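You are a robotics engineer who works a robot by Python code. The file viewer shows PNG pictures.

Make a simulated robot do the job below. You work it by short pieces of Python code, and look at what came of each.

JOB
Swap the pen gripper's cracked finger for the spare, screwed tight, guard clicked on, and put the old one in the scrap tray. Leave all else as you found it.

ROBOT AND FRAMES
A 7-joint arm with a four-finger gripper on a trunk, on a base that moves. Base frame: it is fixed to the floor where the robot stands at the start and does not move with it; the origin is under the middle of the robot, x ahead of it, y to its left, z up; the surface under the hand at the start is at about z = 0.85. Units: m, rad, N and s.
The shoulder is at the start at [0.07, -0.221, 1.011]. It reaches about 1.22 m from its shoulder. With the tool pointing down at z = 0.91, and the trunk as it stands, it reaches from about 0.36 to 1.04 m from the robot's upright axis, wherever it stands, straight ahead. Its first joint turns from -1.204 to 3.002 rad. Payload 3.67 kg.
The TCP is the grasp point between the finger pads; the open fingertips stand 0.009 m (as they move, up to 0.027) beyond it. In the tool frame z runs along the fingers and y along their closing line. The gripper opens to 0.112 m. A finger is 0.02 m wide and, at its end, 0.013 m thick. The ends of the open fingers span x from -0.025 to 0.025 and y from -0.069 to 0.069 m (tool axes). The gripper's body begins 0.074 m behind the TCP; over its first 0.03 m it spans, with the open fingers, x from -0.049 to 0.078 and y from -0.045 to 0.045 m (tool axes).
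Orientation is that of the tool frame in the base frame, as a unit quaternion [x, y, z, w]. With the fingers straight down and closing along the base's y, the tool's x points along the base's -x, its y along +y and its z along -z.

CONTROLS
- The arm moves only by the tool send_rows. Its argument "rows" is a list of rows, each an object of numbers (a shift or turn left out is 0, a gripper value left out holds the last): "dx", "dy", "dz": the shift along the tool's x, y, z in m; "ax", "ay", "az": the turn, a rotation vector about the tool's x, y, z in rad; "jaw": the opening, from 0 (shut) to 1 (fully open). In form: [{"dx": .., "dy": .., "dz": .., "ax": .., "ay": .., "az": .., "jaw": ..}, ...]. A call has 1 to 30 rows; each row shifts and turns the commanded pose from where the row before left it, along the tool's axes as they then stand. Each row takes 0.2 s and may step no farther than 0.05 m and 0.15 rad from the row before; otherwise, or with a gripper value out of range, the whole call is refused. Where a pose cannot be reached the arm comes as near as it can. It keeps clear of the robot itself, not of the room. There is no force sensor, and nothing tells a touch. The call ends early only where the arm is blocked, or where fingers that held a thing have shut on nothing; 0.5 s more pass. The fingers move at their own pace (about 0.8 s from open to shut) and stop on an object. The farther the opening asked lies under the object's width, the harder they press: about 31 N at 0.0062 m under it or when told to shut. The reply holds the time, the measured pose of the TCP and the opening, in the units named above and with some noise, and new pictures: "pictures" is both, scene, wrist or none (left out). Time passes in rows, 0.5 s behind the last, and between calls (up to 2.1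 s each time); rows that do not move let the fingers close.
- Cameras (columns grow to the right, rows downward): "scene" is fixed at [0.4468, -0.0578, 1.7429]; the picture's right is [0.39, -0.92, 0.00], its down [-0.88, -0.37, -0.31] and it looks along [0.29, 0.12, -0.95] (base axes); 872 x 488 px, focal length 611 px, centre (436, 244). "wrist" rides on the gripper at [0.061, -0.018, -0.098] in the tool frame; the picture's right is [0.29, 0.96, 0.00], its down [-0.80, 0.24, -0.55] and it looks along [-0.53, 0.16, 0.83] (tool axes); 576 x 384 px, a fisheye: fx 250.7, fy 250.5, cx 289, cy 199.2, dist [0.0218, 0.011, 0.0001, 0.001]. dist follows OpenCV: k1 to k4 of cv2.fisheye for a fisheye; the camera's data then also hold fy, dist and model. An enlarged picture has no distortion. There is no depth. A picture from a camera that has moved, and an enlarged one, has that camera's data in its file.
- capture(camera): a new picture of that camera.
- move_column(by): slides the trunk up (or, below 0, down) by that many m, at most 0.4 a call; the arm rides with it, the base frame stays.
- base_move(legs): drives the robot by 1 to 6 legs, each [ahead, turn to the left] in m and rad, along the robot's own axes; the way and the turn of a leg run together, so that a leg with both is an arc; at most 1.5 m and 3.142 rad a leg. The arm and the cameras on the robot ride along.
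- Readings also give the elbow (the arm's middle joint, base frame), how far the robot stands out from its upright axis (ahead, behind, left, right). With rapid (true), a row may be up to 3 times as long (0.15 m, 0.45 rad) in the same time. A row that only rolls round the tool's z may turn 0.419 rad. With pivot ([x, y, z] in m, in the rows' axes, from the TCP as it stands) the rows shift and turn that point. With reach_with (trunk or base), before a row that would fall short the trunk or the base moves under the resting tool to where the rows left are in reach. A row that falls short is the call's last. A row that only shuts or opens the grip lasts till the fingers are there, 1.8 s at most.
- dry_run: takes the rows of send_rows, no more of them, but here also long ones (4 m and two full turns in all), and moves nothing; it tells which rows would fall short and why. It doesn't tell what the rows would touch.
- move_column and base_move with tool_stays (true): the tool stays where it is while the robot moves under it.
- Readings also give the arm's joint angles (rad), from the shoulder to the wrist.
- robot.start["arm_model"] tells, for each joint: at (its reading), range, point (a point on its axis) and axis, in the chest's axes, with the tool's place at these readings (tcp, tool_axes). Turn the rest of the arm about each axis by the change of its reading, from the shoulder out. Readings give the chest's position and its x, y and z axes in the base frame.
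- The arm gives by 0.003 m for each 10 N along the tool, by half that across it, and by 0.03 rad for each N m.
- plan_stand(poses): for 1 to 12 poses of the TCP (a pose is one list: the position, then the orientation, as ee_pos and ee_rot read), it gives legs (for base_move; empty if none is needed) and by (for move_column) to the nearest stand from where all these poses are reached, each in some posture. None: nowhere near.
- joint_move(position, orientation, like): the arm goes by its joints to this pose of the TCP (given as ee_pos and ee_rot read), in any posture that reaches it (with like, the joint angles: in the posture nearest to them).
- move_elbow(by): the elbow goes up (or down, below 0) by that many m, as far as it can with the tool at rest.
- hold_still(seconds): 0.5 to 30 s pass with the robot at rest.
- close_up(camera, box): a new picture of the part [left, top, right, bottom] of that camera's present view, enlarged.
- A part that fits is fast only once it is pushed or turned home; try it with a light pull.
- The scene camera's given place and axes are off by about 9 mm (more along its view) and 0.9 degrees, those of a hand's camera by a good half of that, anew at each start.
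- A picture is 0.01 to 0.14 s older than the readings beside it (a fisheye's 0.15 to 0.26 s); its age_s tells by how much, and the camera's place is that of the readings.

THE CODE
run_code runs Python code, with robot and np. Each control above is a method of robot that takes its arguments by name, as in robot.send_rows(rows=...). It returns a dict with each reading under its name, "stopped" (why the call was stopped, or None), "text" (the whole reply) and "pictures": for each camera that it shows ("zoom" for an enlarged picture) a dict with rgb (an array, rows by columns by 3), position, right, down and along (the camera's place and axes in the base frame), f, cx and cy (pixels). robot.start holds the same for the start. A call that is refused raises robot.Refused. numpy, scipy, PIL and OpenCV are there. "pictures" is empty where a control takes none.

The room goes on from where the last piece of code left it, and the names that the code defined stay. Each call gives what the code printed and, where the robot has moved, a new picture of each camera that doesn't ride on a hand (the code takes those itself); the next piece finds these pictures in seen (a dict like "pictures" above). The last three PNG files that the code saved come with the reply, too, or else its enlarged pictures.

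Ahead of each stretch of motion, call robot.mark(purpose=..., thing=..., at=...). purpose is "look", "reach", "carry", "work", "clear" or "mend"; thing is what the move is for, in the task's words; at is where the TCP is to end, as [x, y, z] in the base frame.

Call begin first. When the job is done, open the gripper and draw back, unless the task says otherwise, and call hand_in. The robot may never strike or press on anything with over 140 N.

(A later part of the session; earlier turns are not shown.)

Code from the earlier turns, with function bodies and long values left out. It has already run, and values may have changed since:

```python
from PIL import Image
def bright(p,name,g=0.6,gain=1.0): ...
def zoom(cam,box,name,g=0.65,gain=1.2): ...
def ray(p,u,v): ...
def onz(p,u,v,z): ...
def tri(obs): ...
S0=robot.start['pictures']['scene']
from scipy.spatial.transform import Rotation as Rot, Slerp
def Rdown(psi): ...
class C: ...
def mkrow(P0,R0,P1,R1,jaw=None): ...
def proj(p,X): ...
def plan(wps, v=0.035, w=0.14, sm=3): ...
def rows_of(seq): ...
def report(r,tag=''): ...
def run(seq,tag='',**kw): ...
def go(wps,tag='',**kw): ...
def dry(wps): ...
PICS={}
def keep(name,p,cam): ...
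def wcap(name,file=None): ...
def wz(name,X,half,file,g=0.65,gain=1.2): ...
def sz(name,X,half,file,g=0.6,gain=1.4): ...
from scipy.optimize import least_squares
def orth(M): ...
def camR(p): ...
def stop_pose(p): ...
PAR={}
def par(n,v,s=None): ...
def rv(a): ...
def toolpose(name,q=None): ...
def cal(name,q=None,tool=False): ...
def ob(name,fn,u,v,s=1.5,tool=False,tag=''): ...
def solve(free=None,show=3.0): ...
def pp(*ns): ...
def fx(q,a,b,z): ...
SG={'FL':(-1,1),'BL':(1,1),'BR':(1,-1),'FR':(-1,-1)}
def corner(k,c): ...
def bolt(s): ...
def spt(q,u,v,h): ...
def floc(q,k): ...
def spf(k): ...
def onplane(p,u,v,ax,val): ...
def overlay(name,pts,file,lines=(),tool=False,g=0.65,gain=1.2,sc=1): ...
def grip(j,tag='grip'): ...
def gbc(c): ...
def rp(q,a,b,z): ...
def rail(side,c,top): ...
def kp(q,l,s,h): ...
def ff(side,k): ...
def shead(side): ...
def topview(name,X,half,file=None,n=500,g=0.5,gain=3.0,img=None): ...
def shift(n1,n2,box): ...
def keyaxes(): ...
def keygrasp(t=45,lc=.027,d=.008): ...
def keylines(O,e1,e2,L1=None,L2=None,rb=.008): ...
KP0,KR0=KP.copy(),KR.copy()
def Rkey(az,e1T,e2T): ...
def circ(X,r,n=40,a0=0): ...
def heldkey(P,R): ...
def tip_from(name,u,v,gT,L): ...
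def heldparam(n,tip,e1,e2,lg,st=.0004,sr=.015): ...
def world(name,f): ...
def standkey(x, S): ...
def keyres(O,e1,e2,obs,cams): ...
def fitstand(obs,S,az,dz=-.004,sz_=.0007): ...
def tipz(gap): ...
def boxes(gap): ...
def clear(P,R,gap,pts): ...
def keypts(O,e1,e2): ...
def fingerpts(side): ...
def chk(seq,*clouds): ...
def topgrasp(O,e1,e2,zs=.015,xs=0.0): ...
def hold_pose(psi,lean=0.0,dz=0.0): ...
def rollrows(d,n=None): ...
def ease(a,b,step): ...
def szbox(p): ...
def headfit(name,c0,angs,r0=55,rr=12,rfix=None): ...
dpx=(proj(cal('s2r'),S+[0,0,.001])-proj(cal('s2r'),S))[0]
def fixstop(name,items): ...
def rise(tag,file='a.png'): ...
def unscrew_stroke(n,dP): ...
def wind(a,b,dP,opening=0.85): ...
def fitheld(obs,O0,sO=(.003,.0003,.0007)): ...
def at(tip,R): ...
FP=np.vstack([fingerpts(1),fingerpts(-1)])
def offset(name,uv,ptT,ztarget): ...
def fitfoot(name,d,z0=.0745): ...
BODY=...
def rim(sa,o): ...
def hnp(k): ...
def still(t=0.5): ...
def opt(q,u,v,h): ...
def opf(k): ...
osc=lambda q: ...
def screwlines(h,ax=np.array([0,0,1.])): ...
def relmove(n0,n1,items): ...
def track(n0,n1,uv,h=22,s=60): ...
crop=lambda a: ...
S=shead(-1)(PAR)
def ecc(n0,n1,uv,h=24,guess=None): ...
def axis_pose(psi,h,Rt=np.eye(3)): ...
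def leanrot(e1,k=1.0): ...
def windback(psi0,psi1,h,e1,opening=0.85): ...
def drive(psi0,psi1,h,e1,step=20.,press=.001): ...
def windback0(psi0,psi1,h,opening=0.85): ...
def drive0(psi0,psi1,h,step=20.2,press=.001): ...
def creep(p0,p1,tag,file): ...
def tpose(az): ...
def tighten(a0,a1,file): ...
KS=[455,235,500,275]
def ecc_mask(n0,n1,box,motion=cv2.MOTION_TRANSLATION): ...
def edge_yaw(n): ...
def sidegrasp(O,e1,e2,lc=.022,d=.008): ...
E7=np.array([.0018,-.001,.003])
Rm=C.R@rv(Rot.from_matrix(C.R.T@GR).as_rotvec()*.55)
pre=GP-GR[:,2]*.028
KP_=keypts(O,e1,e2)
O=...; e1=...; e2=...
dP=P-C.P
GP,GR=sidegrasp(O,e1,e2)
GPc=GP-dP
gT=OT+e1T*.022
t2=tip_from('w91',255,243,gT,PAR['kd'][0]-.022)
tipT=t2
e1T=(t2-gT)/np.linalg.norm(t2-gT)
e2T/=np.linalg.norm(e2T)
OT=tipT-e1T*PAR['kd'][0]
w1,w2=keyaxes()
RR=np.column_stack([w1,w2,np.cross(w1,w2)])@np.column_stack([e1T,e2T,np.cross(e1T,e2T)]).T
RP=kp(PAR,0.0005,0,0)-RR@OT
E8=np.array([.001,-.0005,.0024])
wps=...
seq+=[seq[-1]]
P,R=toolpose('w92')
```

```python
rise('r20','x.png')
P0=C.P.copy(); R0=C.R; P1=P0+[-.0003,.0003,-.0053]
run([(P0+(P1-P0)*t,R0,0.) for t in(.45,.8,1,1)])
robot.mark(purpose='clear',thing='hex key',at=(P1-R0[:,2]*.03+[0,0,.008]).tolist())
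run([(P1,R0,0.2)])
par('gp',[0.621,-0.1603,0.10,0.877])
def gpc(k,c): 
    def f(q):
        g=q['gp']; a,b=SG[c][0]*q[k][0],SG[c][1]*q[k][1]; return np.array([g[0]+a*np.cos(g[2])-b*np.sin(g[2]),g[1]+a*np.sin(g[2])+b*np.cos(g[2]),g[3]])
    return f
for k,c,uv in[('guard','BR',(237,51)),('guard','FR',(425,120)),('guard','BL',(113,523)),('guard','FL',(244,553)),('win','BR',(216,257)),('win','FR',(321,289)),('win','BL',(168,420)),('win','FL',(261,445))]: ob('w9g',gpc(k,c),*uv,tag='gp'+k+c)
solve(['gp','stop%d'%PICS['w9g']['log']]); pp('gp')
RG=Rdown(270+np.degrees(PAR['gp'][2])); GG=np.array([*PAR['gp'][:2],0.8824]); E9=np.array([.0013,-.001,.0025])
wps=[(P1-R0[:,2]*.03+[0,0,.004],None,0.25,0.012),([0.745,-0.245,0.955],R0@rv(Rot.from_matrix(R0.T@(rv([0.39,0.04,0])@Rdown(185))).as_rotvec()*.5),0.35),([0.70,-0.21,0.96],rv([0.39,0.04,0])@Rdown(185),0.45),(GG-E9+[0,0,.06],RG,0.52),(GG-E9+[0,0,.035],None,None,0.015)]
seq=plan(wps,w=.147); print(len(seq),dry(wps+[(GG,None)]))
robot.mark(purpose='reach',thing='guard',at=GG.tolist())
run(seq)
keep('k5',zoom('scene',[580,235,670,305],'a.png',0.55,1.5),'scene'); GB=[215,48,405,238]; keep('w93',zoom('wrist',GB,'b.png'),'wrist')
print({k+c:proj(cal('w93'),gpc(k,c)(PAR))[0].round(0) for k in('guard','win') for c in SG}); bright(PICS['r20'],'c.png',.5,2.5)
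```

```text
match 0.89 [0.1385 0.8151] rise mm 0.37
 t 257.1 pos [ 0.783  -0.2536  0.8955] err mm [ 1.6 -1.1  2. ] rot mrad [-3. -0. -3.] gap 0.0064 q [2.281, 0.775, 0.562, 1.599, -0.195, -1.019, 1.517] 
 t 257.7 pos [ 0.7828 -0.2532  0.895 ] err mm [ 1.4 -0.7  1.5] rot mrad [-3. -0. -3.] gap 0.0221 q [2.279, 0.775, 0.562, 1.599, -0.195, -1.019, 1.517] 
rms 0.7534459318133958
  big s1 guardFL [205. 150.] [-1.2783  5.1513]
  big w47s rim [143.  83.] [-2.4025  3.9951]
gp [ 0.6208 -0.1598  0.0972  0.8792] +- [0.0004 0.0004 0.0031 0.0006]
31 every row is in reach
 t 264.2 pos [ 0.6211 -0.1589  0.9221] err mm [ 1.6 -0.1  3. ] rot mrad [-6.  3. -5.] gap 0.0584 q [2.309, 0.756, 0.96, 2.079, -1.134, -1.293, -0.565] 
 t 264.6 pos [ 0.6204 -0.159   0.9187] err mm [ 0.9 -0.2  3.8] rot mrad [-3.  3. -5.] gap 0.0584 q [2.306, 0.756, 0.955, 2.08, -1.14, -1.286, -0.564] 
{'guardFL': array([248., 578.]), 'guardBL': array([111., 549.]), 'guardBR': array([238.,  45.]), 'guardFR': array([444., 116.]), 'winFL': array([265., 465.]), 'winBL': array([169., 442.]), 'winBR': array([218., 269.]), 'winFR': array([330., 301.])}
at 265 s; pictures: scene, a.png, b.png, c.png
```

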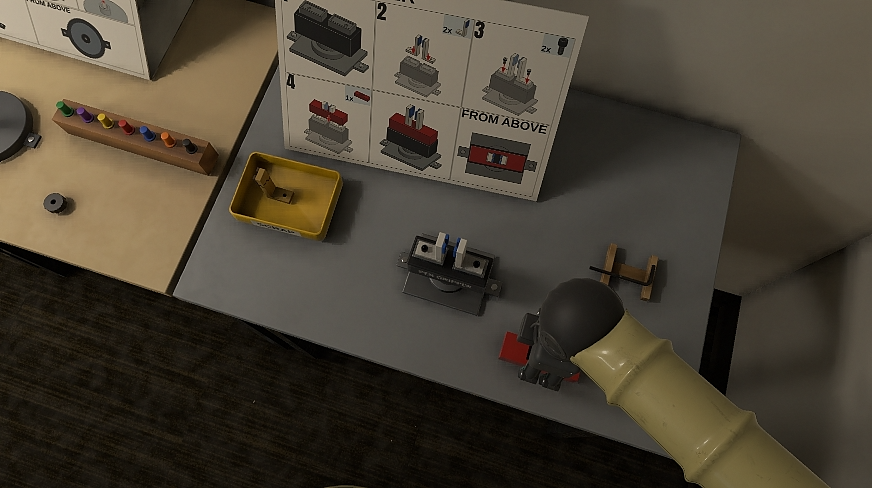

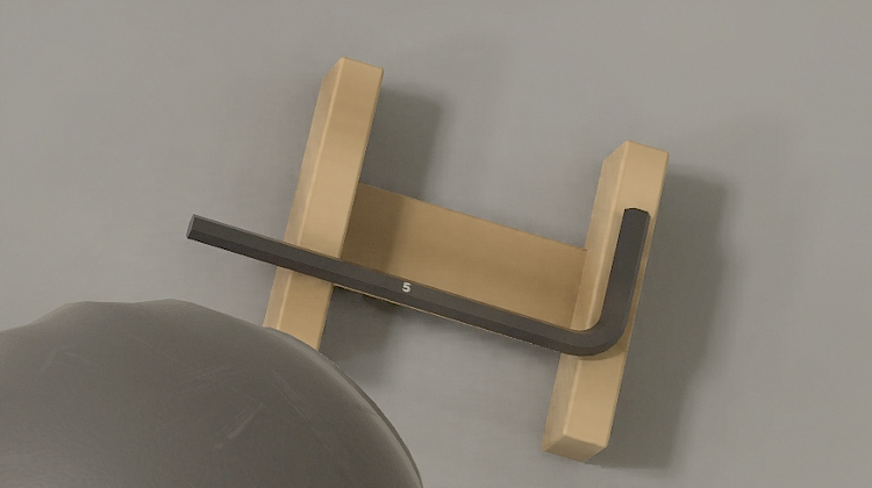

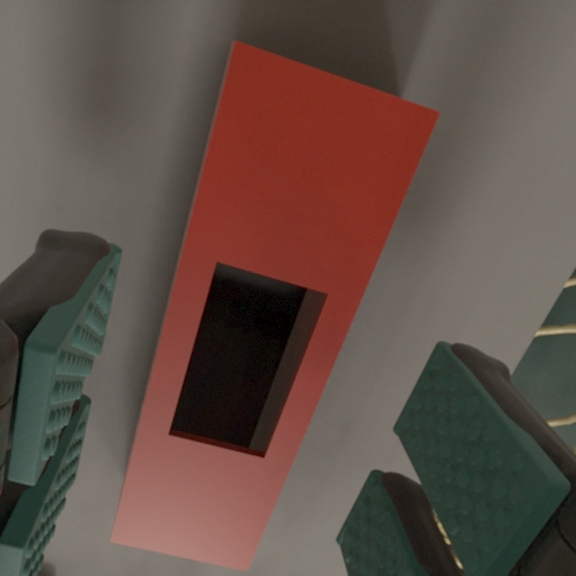

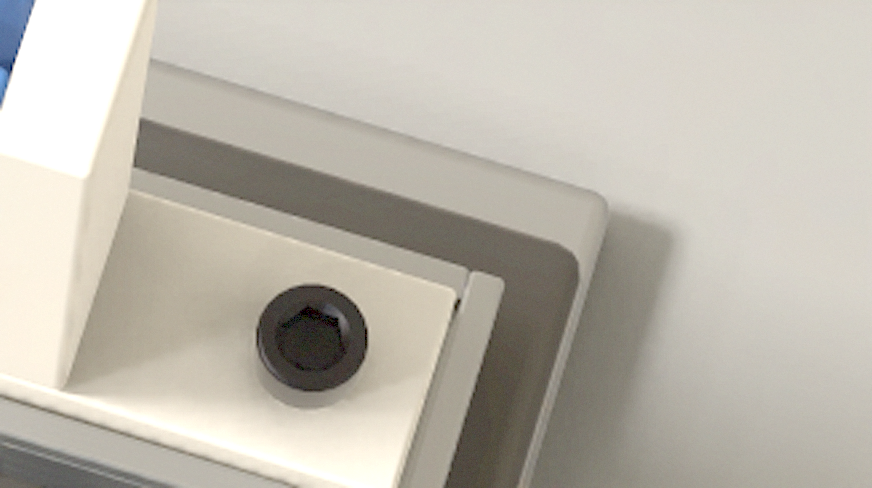

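```python
A=list(range(0,360,5)); h0=headfit('s2r',(312,338),A); h1=headfit('r20',(312,338),A); h2=headfit('r10',(315,325),A); print(h0,h1,h2,[(h[:2]-h0[:2])@dpx/(dpx@dpx) for h in(h1,h2)])
u0,v0=szbox(PICS['s2l']); keep('s51',zoom('scene',[int(round(x)) for x in(u0-13.5,v0-9,u0+13.5,v0+9)],'x.png'),'scene')
Image.fromarray(np.hstack([topview(n,shead(1)(PAR),.007,n=350,gain=4) for n in('s2l','s51')]+[topview(n,S,.007,n=350,gain=4) for n in('s2r','r20')])).save('c.png')
fixstop('w93',[(gpc(k,c),uv,1.5) for k,c,uv in[('guard','BR',(237,41)),('guard','FR',(440,113)),('guard','BL',(110,541)),('guard','FL',(248,572)),('win','BR',(217,261)),('win','FR',(328,294)),('win','BL',(168,434)),('win','FL',(265,458))]])
P,R=toolpose('w93'); dP=P-C.P; dR=R@C.R.T
GG=np.array([*PAR['gp'][:2],PAR['gp'][3]+.005]); GGc=GG-dP
robot.mark(purpose='reach',thing='guard',at=GG.tolist())
seq=plan([(GGc,dR.T@RG,0.45,0.014)],sm=2); run(seq+[(GGc,seq[-1][1],0.)])
keep('w94',zoom('wrist',GB,'a.png'),'wrist'); Image.open('c.png').save('c.png')
```

```text
[311.6104 337.8354  56.3201] [311.666  337.7225  56.3669] [314.5976 324.7199  56.6838] [np.float64(0.03692170560963169), np.float64(4.054021828815025)]
rms 0.6591614377295593
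true-cmd [1.1081 0.7556 5.069 ]
 t 266.4 pos [ 0.6232 -0.1612  0.881 ] err mm [ 3.5 -0.6  1.9] rot mrad [-4. -2. -5.] gap 0.0381 q [2.262, 0.759, 0.932, 2.101, -1.201, -1.236, -0.546]
at 266 s; pictures: scene, x.png, a.png, c.png
```

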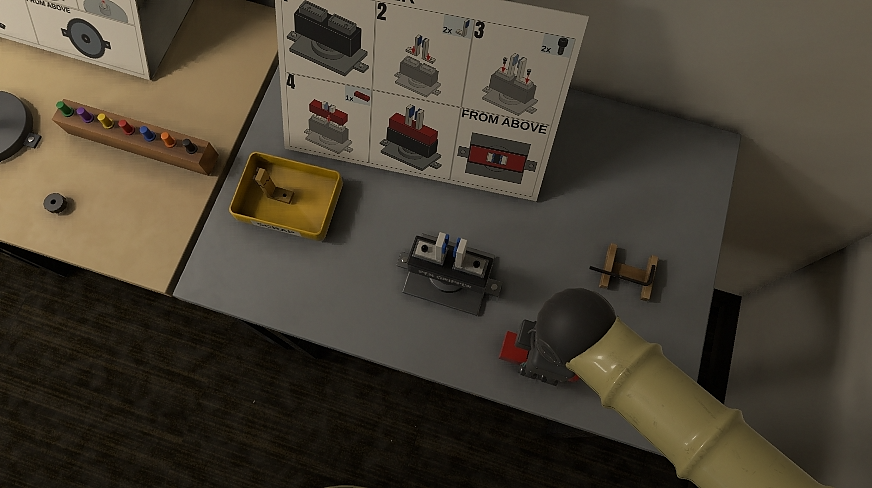

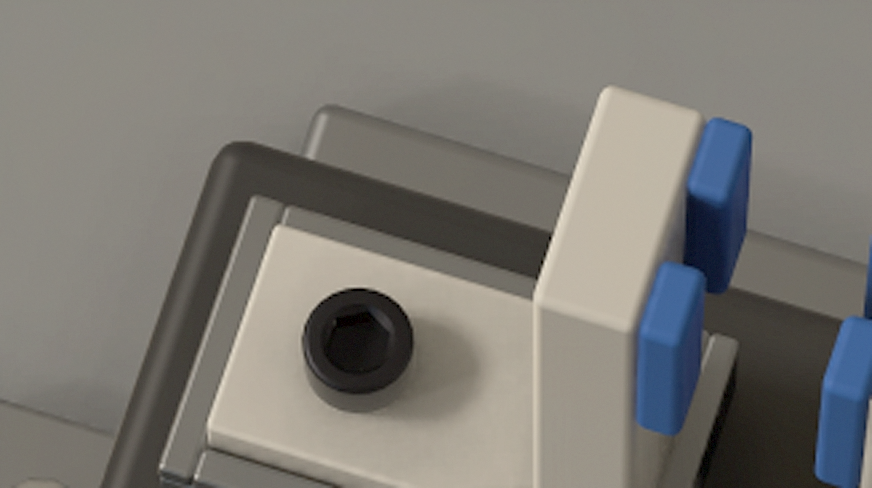

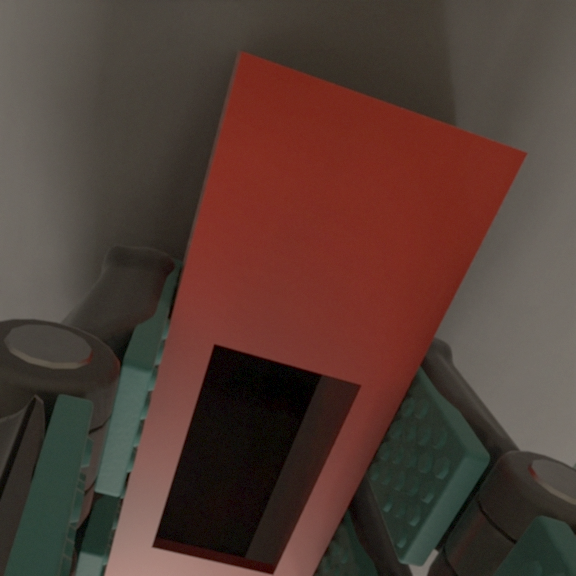

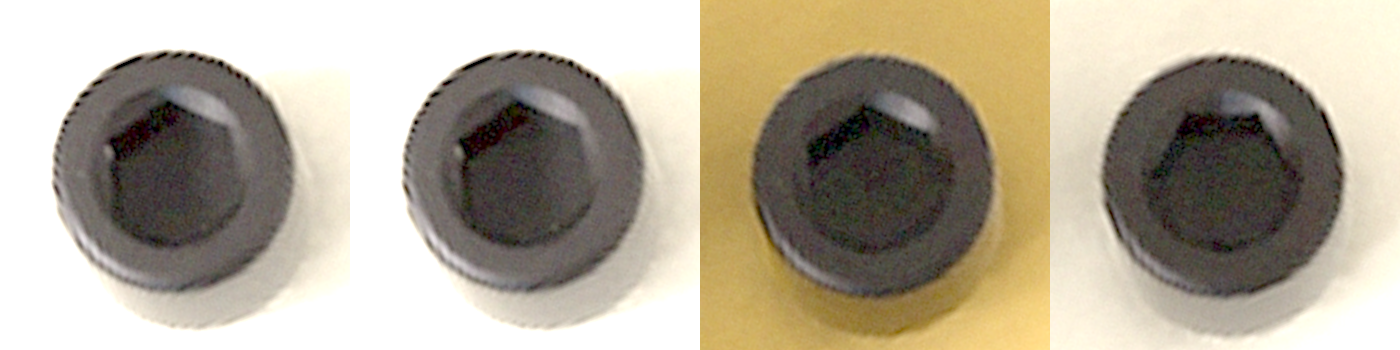

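```python
def fitguard(name,d):
    c=cal(name,tool=True)
    def pt(x,k,cn): return x[:3]+rv([0,0,x[3]])@np.array([-SG[cn][1]*PAR[k][1],-SG[cn][0]*PAR[k][0],0])
    s=least_squares(lambda x:np.concatenate([proj(c,pt(x,k,cn))[0]-uv for k,cn,uv in d]),[0,0,.005,0],x_scale=[.001]*3+[.01]); print(s.x,s.fun.round(1)); return s.x
g0=fitguard('w8g',[('guard','BR',(245,53)),('guard','FR',(528,156)),('win','BR',(217,344)),('win','FR',(363,385)),('win','BL',(153,547)),('win','FL',(274,573))])
g1=fitguard('w94',[('guard','BR',(241,51)),('guard','FR',(527,154)),('win','BR',(214,344)),('win','FR',(362,385)),('win','BL',(152,547)),('win','FL',(273,574))])
RGF=Rdown(270+np.degrees(PAR['fix'][2]))@rv([0,0,-g1[3]]); GT=fx(PAR,0,0,PAR['guard'][2])-RGF@g1[:3]; print(GT)
E10=np.array([.0018,-.001,.003]); RGc=rv([0,0,.005])@RGF; Gc=GT-E10
wps=[(C.P+[0,0,.03],None,None,0.018),([0.635,-0.125,1.06],RGc,None),(Gc+[0,0,.112],None,None,0.03),(Gc+[0,0,.06],None,None,0.016)]
seq=plan(wps); seq+=[seq[-1]]*2
def gclear(P,R,pts):
    q=(pts-P)@R; a,b=np.array([-.057,-.019,.005]),np.array([.057,.019,.035]); return np.linalg.norm(np.maximum(0,np.maximum(a-q,q-b)),axis=1).min()
print([round(gclear(P+E10,R,np.vstack([FP,BODY]))*1e3) for P,R,j in seq]); print(np.array([(P-Gc)*1e3 for P,R,j in seq[-10:]]).round(0).T)
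robot.mark(purpose='carry',thing='guard',at=GT.tolist())
run(seq)
GB2=[225,25,405,205]; keep('w95',zoom('wrist',GB,'a.png'),'wrist'); keep('w95b',zoom('wrist',[250,10,370,110],'b.png'),'wrist'); sz('s52',fx(PAR,0,0,0.96),40,'c.png')
print(proj(cal('w95b'),[bolt(-1)(PAR),corner('plate','BR')(PAR)]),proj(cal('w95'),[ff(s,k)(PAR) for s in(-1,1) for k in('toF','toB')]))
```

```text
[0.0002 0.0001 0.0026 0.0037] [ 1.8  0.7 -0.5 -2.3 -0.4  1.1 -1.3  0.7  0.2 -0.5 -0.4  0.6]
[ 0.0004 -0.0002  0.0022  0.0008] [ 2.1  0.7 -0.8 -2.5  0.2  1.1 -1.7  0.5 -0.3  0.4 -0.2  0.3]
[0.6872 0.0113 0.9569]
[64, 64, 61, 56, 50, 59, 73, 60, 43, 26, 26, 27, 23, 15, 2, 0, 0, 0, 0, 0]
[[-20. -10.  -3.   0.   0.   0.   0.   0.   0.   0.]
 [-55. -27.  -9.   0.   0.   0.   0.   0.   0.   0.]
 [110. 111. 107.  99.  86.  73.  64.  60.  60.  60.]]
 t 270.5 pos [0.6863 0.0125 1.0179] err mm [0.9 0.2 4. ] rot mrad [-0.  3. -8.] gap 0.0381 q [2.285, 0.408, 1.101, 1.747, -0.942, -1.36, -0.557] 
[[306.6686 223.8671]
 [ 62.7229 217.842 ]] [[338.2377 362.3703]
 [224.6553 330.9164]
 [266.6597 529.0059]
 [169.7816 506.834 ]]
at 271 s; pictures: scene, a.png, b.png, c.png
```

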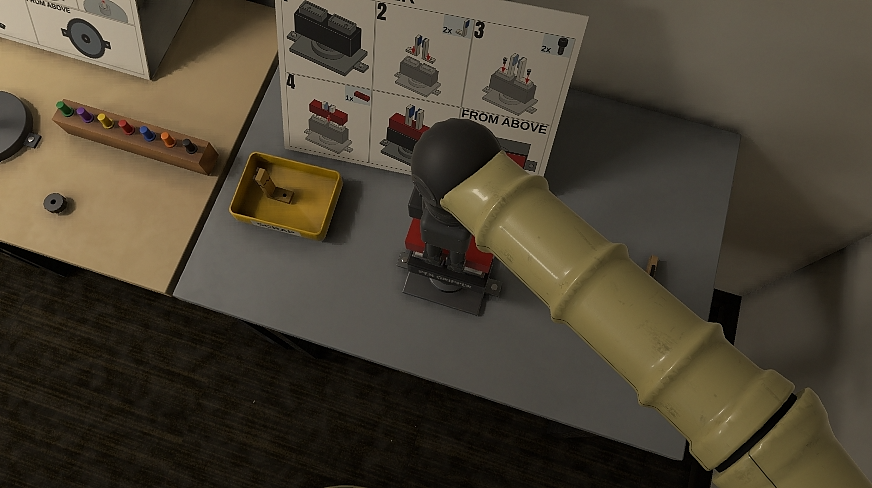

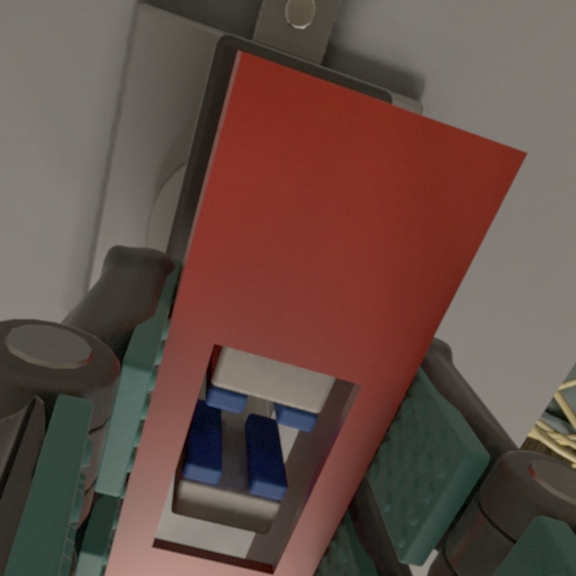

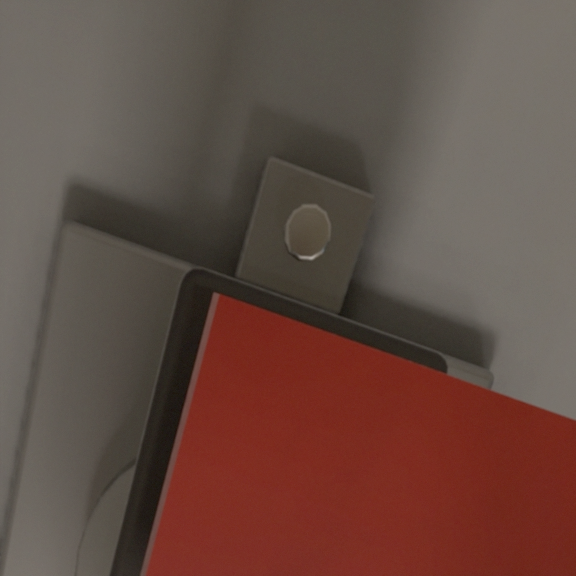

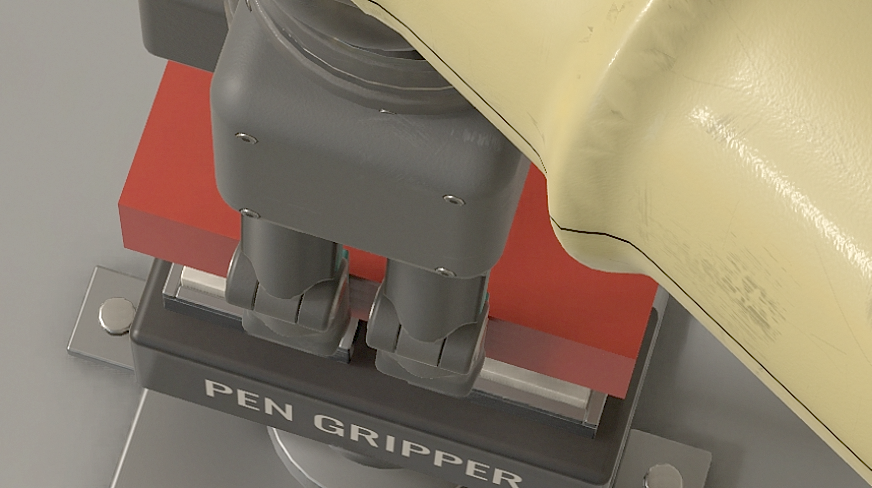

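```python
fixstop('w95b',[(bolt(-1),(308,232),1),(corner('plate','BR'),(66,223),2),(corner('plate','FR'),(493,377),2)])
fixstop('w95',[(ff(-1,'tiB'),(211,385),1.5),(ff(-1,'tiF'),(320,416),1.5),(ff(1,'toB'),(170,512),1.5),(ff(1,'toF'),(269,536),1.5)])
P,R=toolpose('w95'); d=fx(PAR,0,0,PAR['guard'][2])-(P+R@g1[:3]); print(d*1e3,Rot.from_matrix(RGF@R.T).as_rotvec()*1e3)
zt_=(P+R@g1[:3])[2]; c=cal('s52'); print([((corner('guard',k)(PAR)-onz(c,*uv,zt_))*1e3).round(1) for k,uv in(('FL',(119,203)),('FR',(637,360)),('BL',(169,60)))])
P1=C.P+d; R1=rv(Rot.from_matrix(RGF@R.T).as_rotvec()*.6)@C.R
if np.abs(d[:2]).max()<.003:
    P0=C.P.copy(); z0=-d[2]
    run([(P1+[0,0,z],R1,0.) for z in(z0-.002,z0-.005,z0-.009,z0-.014,z0-.022,z0-.031,z0-.039,.017,.017)])
    keep('w96',zoom('wrist',GB,'a.png'),'wrist'); keep('w96b',zoom('wrist',[250,10,370,110],'b.png'),'wrist'); sz('s53',fx(PAR,0,0,0.96),40,'c.png')
    print(proj(cal('w96b'),[bolt(-1)(PAR),corner('plate','BR')(PAR)]))
```

```text
rms 0.6631446815307018
true-cmd [ 2.2804 -0.2865  3.4007]
rms 0.8086552129123298
true-cmd [ 2.274  -0.5818  2.9603]
[ -0.4667  -0.4157 -59.9599] [ 0.9612 -3.1495  1.6489]
[array([ -0.3,  -0.4, -60. ]), array([  0.1,  -0.6, -60. ]), array([  3.5,   0. , -60. ])]
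 t 272.7 pos [0.6854 0.0124 0.9732] err mm [0.5 0.5 2.2] rot mrad [ 1.  1. -9.] gap 0.0381 q [2.253, 0.41, 1.072, 1.789, -0.988, -1.293, -0.531] 
[[331.5435 216.8054]
 [ 32.9206 209.6016]]
at 273 s; pictures: scene, a.png, b.png, c.png
```

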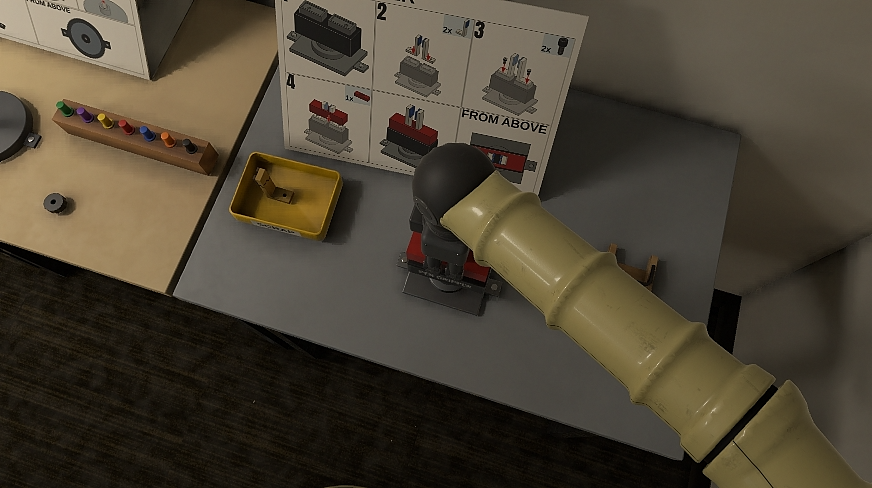

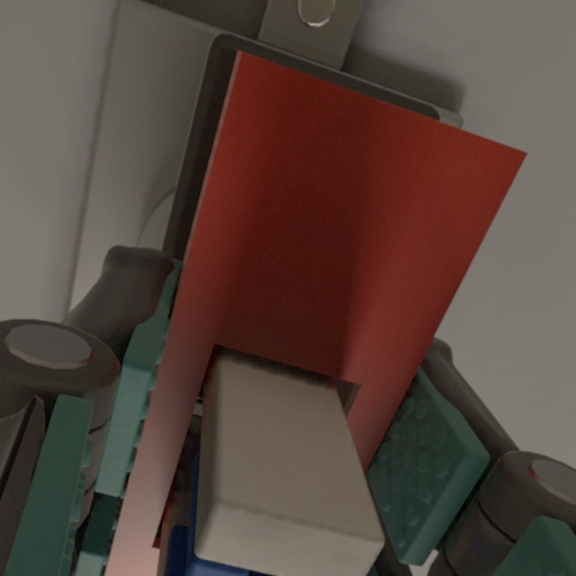

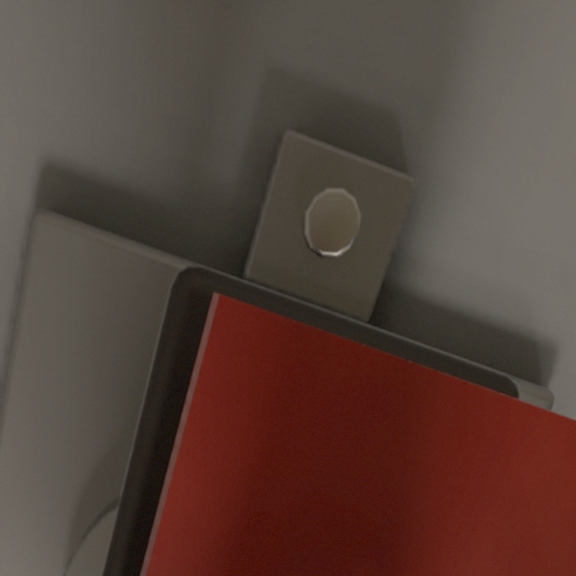

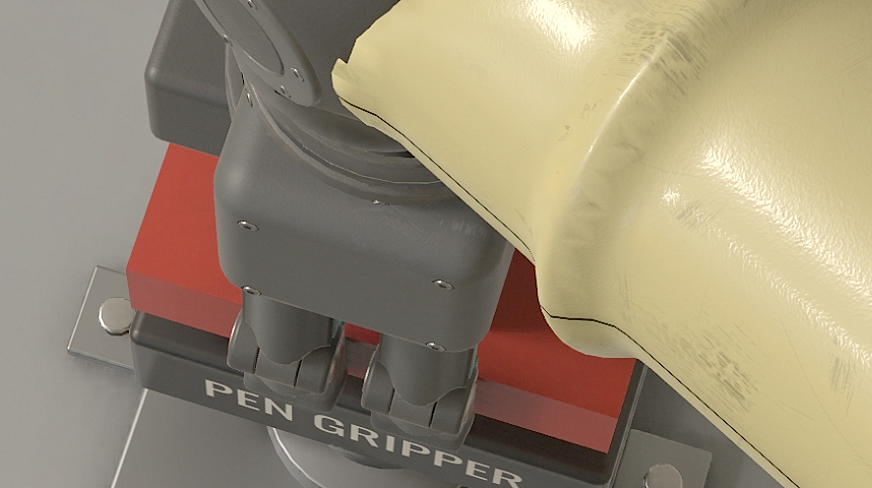

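```python
fixstop('w96b',[(bolt(-1),(332.5,222),1),(corner('plate','BR'),(37,209),2),(corner('plate','FR'),(554,396),2)])
fixstop('w96',[(ff(-1,'toB'),(212,500),2),(ff(-1,'toF'),(386,541),2),(ff(-1,'tiB'),(194,555),2)])
P,R=toolpose('w96'); d=fx(PAR,0,0,PAR['guard'][2])-(P+R@g1[:3]); print(d*1e3,Rot.from_matrix(RGF@R.T).as_rotvec()*1e3)
zt_=(P+R@g1[:3])[2]; c=cal('s53'); ds=[corner('guard',k)(PAR)-onz(c,*uv,zt_) for k,uv in(('FL',(127,270)),('FR',(617,419)))]; print(np.array(ds)*1e3)
dm=(d+np.mean(ds,0))/2; P1=C.P+dm; R1=C.R
if np.abs(dm[:2]).max()<.002:
    robot.mark(purpose='work',thing='guard',at=GT.tolist())
    run([(P1+[0,0,z],R1,0.) for z in(.015,.012,.008,.005,.002,0,-.002,-.004,-.006,-.006)])
    keep('w97',zoom('wrist',GB,'a.png'),'wrist'); sz('s54',fx(PAR,0,0,0.96),40,'c.png')
    print(stop_pose(PICS['w97'])[0],GT); overlay('s54',[corner('guard',k)(PAR) for k in SG]+[gbc(k)(PAR) for k in('FL','FR')],'b.png')
```

```text
rms 1.1245457105071557
true-cmd [ 1.6423 -0.6086  2.0235]
rms 0.9273347738981353
true-cmd [ 1.4166 -0.613   2.294 ]
[  0.8421   0.0265 -16.3345] [-1.1873  3.958   1.4911]
[[  0.9745  -0.1862 -16.3345]
 [  1.2988  -0.8172 -16.3345]]
 t 274.8 pos [0.6878 0.011  0.9573] err mm [ 1.9 -0.7  8.7] rot mrad [-0. -4. -7.] gap 0.0381 q [2.243, 0.405, 1.054, 1.798, -1.002, -1.265, -0.525] 
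[0.6873 0.0111 0.9572] [0.6872 0.0113 0.9569]
at 275 s; pictures: scene, a.png, c.png, b.png
```

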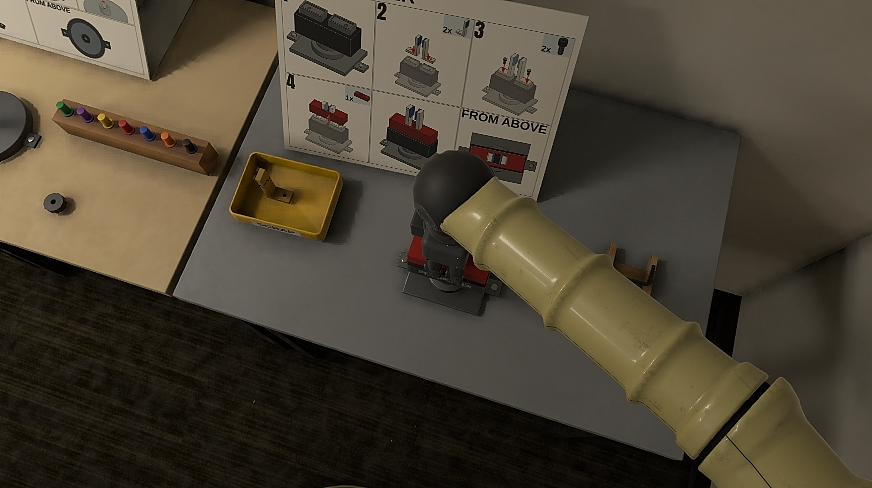

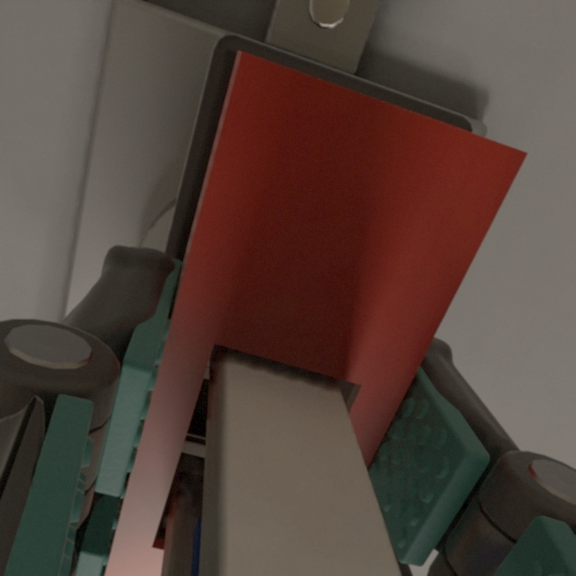

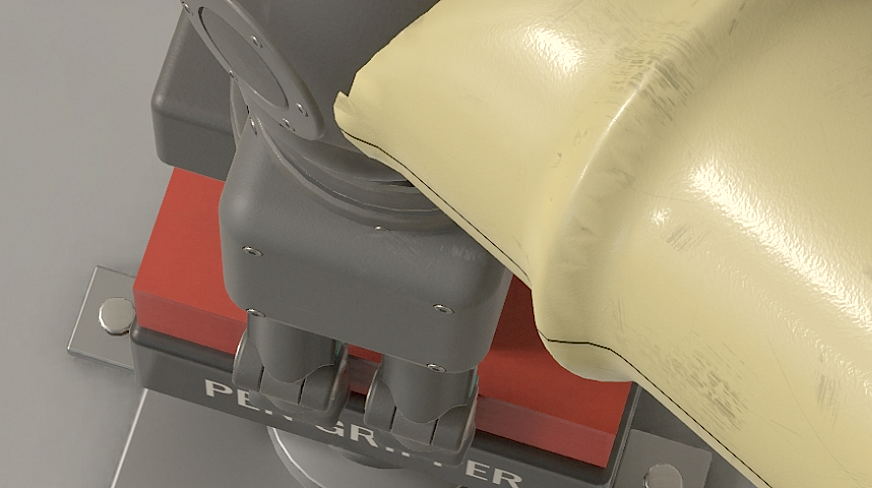

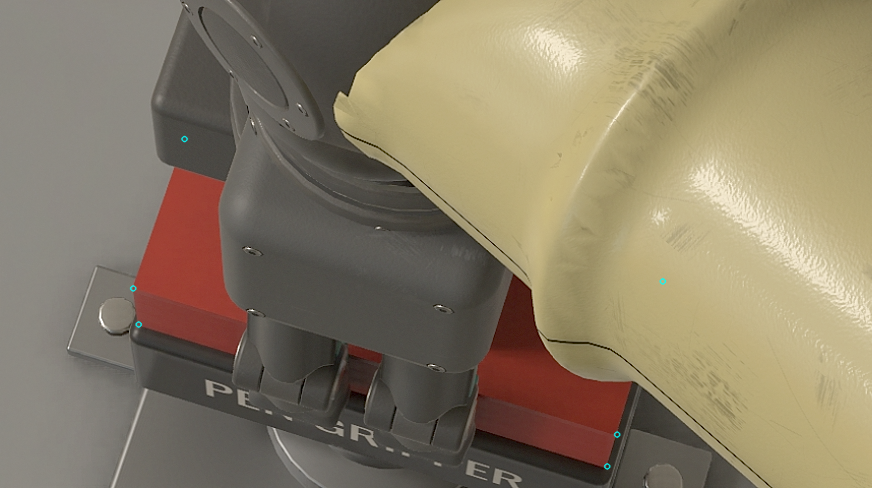

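```python
TB=[265,200,385,330]
keep('w97t',zoom('wrist',TB,'a.png',0.55,1.8),'wrist')
robot.mark(purpose='work',thing='guard',at=(GT+[0,0,.002]).tolist())
run([(P1+[0,0,z],R1,0.) for z in(-.003,0,.0012,.0024,.0024,.0024)])
keep('w98t',zoom('wrist',TB,'b.png',0.55,1.8),'wrist'); keep('w98',zoom('wrist',GB,'x.png'),'wrist'); sz('s55',fx(PAR,0,0,0.96),40,'c.png')
print(stop_pose(PICS['w98'])[0]); print(shift('w97t','w98t',(120,200,480,520)),shift('s54','s55',(125,200,200,310)),shift('s54','s55',(540,390,625,445)))
c=cal('w98t'); X=ff(-1,'toF')(PAR); print('per mm of lift',proj(c,X-[0,0,.001])-proj(c,X),proj(cal('s55'),GT+[0,0,.001])-proj(cal('s55'),GT))
for f in 'abc': Image.open(f+'.png').save(f+'.png')
```

```text
t 276.1 pos [0.6878 0.011  0.9573] err mm [ 1.9 -0.7  0.3] rot mrad [ 1. -2. -9.] gap 0.0381 q [2.238, 0.41, 1.063, 1.799, -1.007, -1.272, -0.522] 
[0.6873 0.0111 0.9572]
(0.999, array([0.6413, 0.008 ])) (0.999, array([ 0.0279, -0.0455])) (0.987, array([-0.1445, -0.0867]))
per mm of lift [[ -4.5873 -13.637 ]] [[ 0.1028 -1.3019]]
at 276 s; pictures: scene, a.png, b.png, c.png
```

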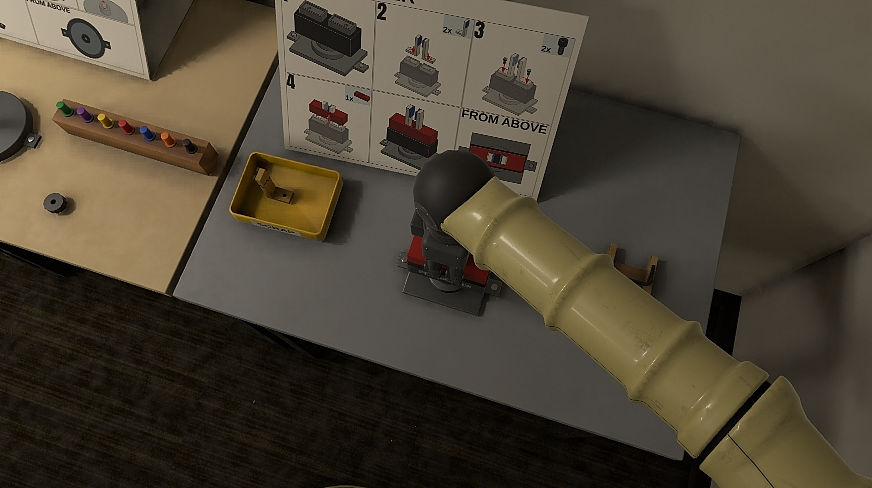

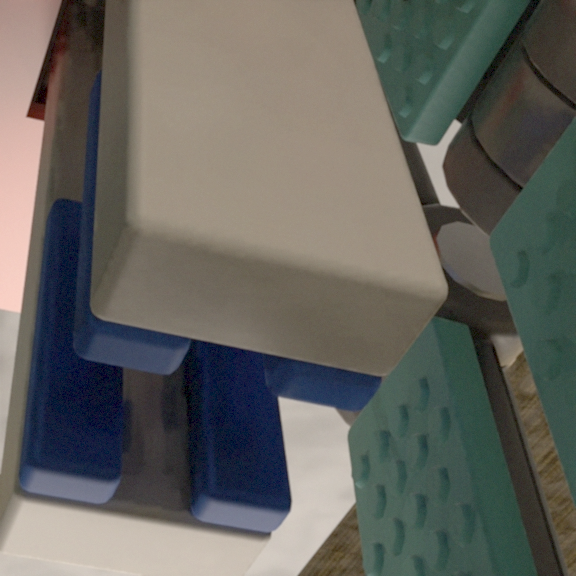

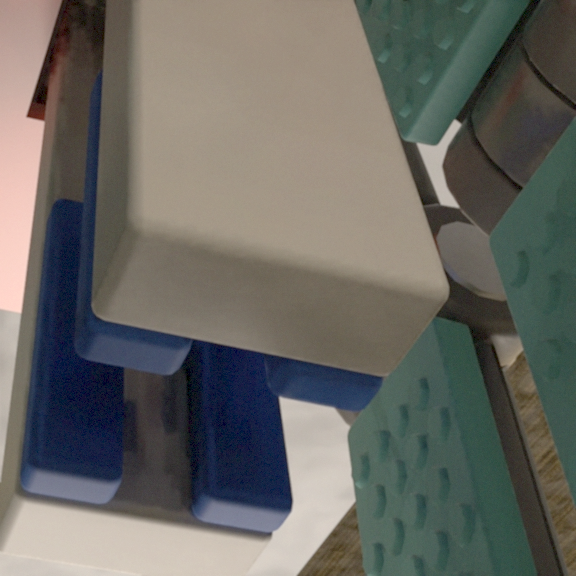

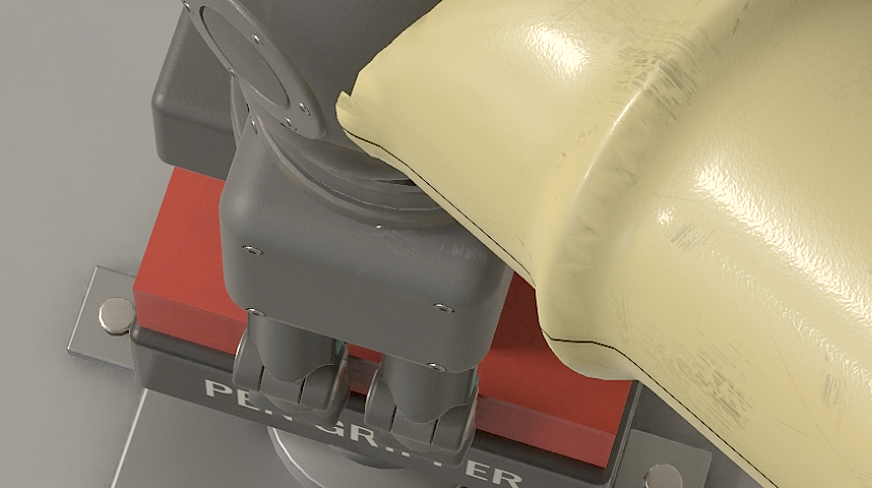

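```python
END=np.array([0.58,-0.16,1.13])
robot.mark(purpose='clear',thing='guard',at=END.tolist())
grip(0.5)
keep('w99t',zoom('wrist',TB,'x.png',0.55,1.8),'wrist'); u=track('w98t','w99t',(410,300),50); print('finger corner moved',np.array(u)-[410,300])
if u[1]-300<-12:
    go([(C.P+[0,0,.10],None,0.7,0.025),(END,None,1.0)])
    keep('sf1',zoom('scene',[380,225,525,320],'a.png'),'scene'); keep('sf2',zoom('scene',[220,135,400,260],'b.png'),'scene')
    print(shift('s1','sf1',(190,15,330,215)),shift('s1','sf1',(540,120,670,320)))
    a=np.asarray(S0['rgb']).astype(float); b=np.asarray(robot.capture(camera='scene')['pictures']['scene']['rgb']).astype(float)
    Image.fromarray(np.clip(np.abs(a-b)*4,0,255).astype('uint8')).save('c.png')
```

```text
grip t 277.1 pos [0.6891 0.0115 0.9606] err mm [ 3.2 -0.2  3.6] rot mrad [-3.  2. -9.] gap 0.056 q [2.238, 0.407, 1.066, 1.791, -0.998, -1.283, -0.527] 
finger corner moved [  5 -44]
 t 280.2 pos [ 0.5812 -0.1601  1.1343] err mm [ 1.2 -0.1  4.3] rot mrad [ 4. -2. -6.] gap 0.1108 q [2.525, 0.77, 1.115, 1.962, -0.88, -1.578, -0.63] 
(0.868, array([-0.7157,  0.3887])) (0.999, array([ 0.0405, -0.102 ]))
at 280 s; pictures: scene, a.png, b.png, c.png
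```

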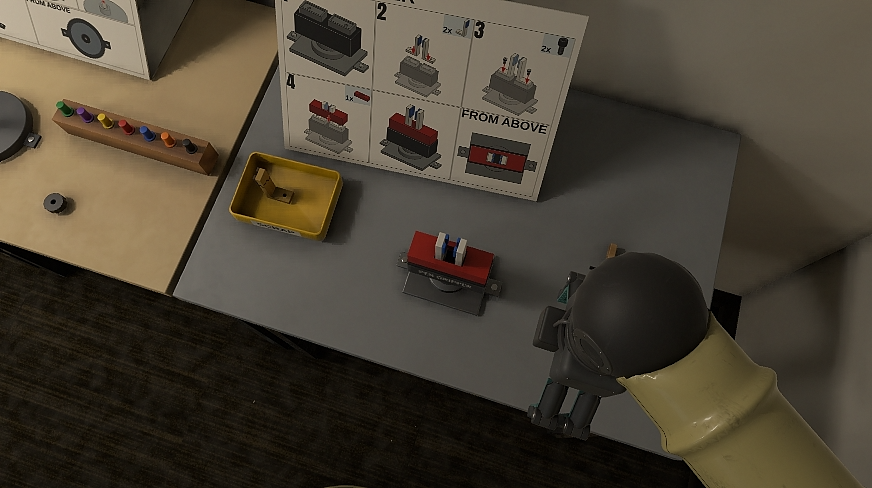

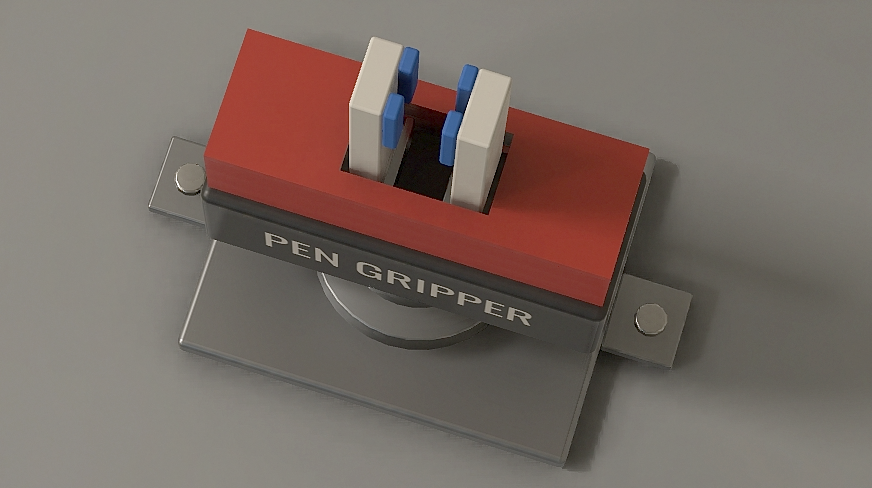

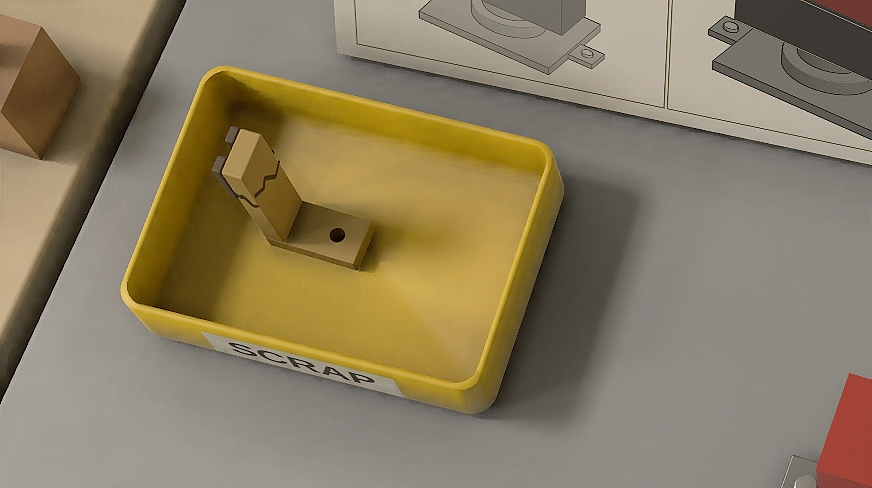

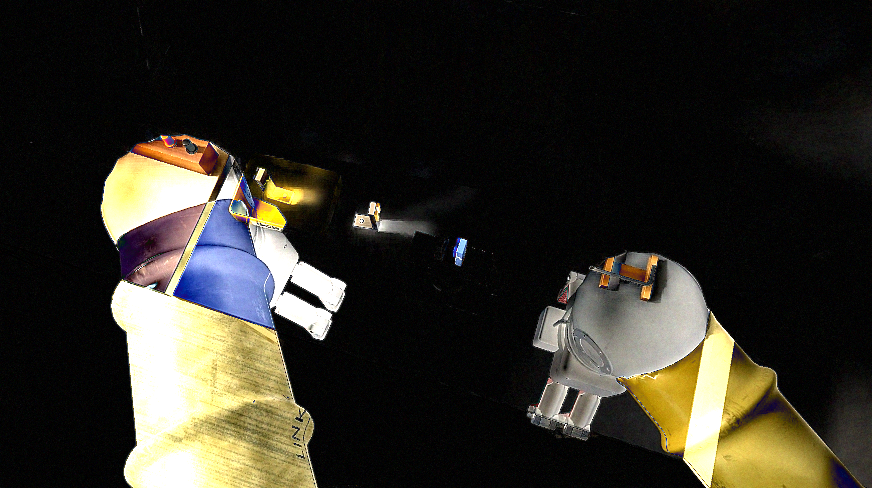

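Request:
hand_in()

```text
Handed in.
```

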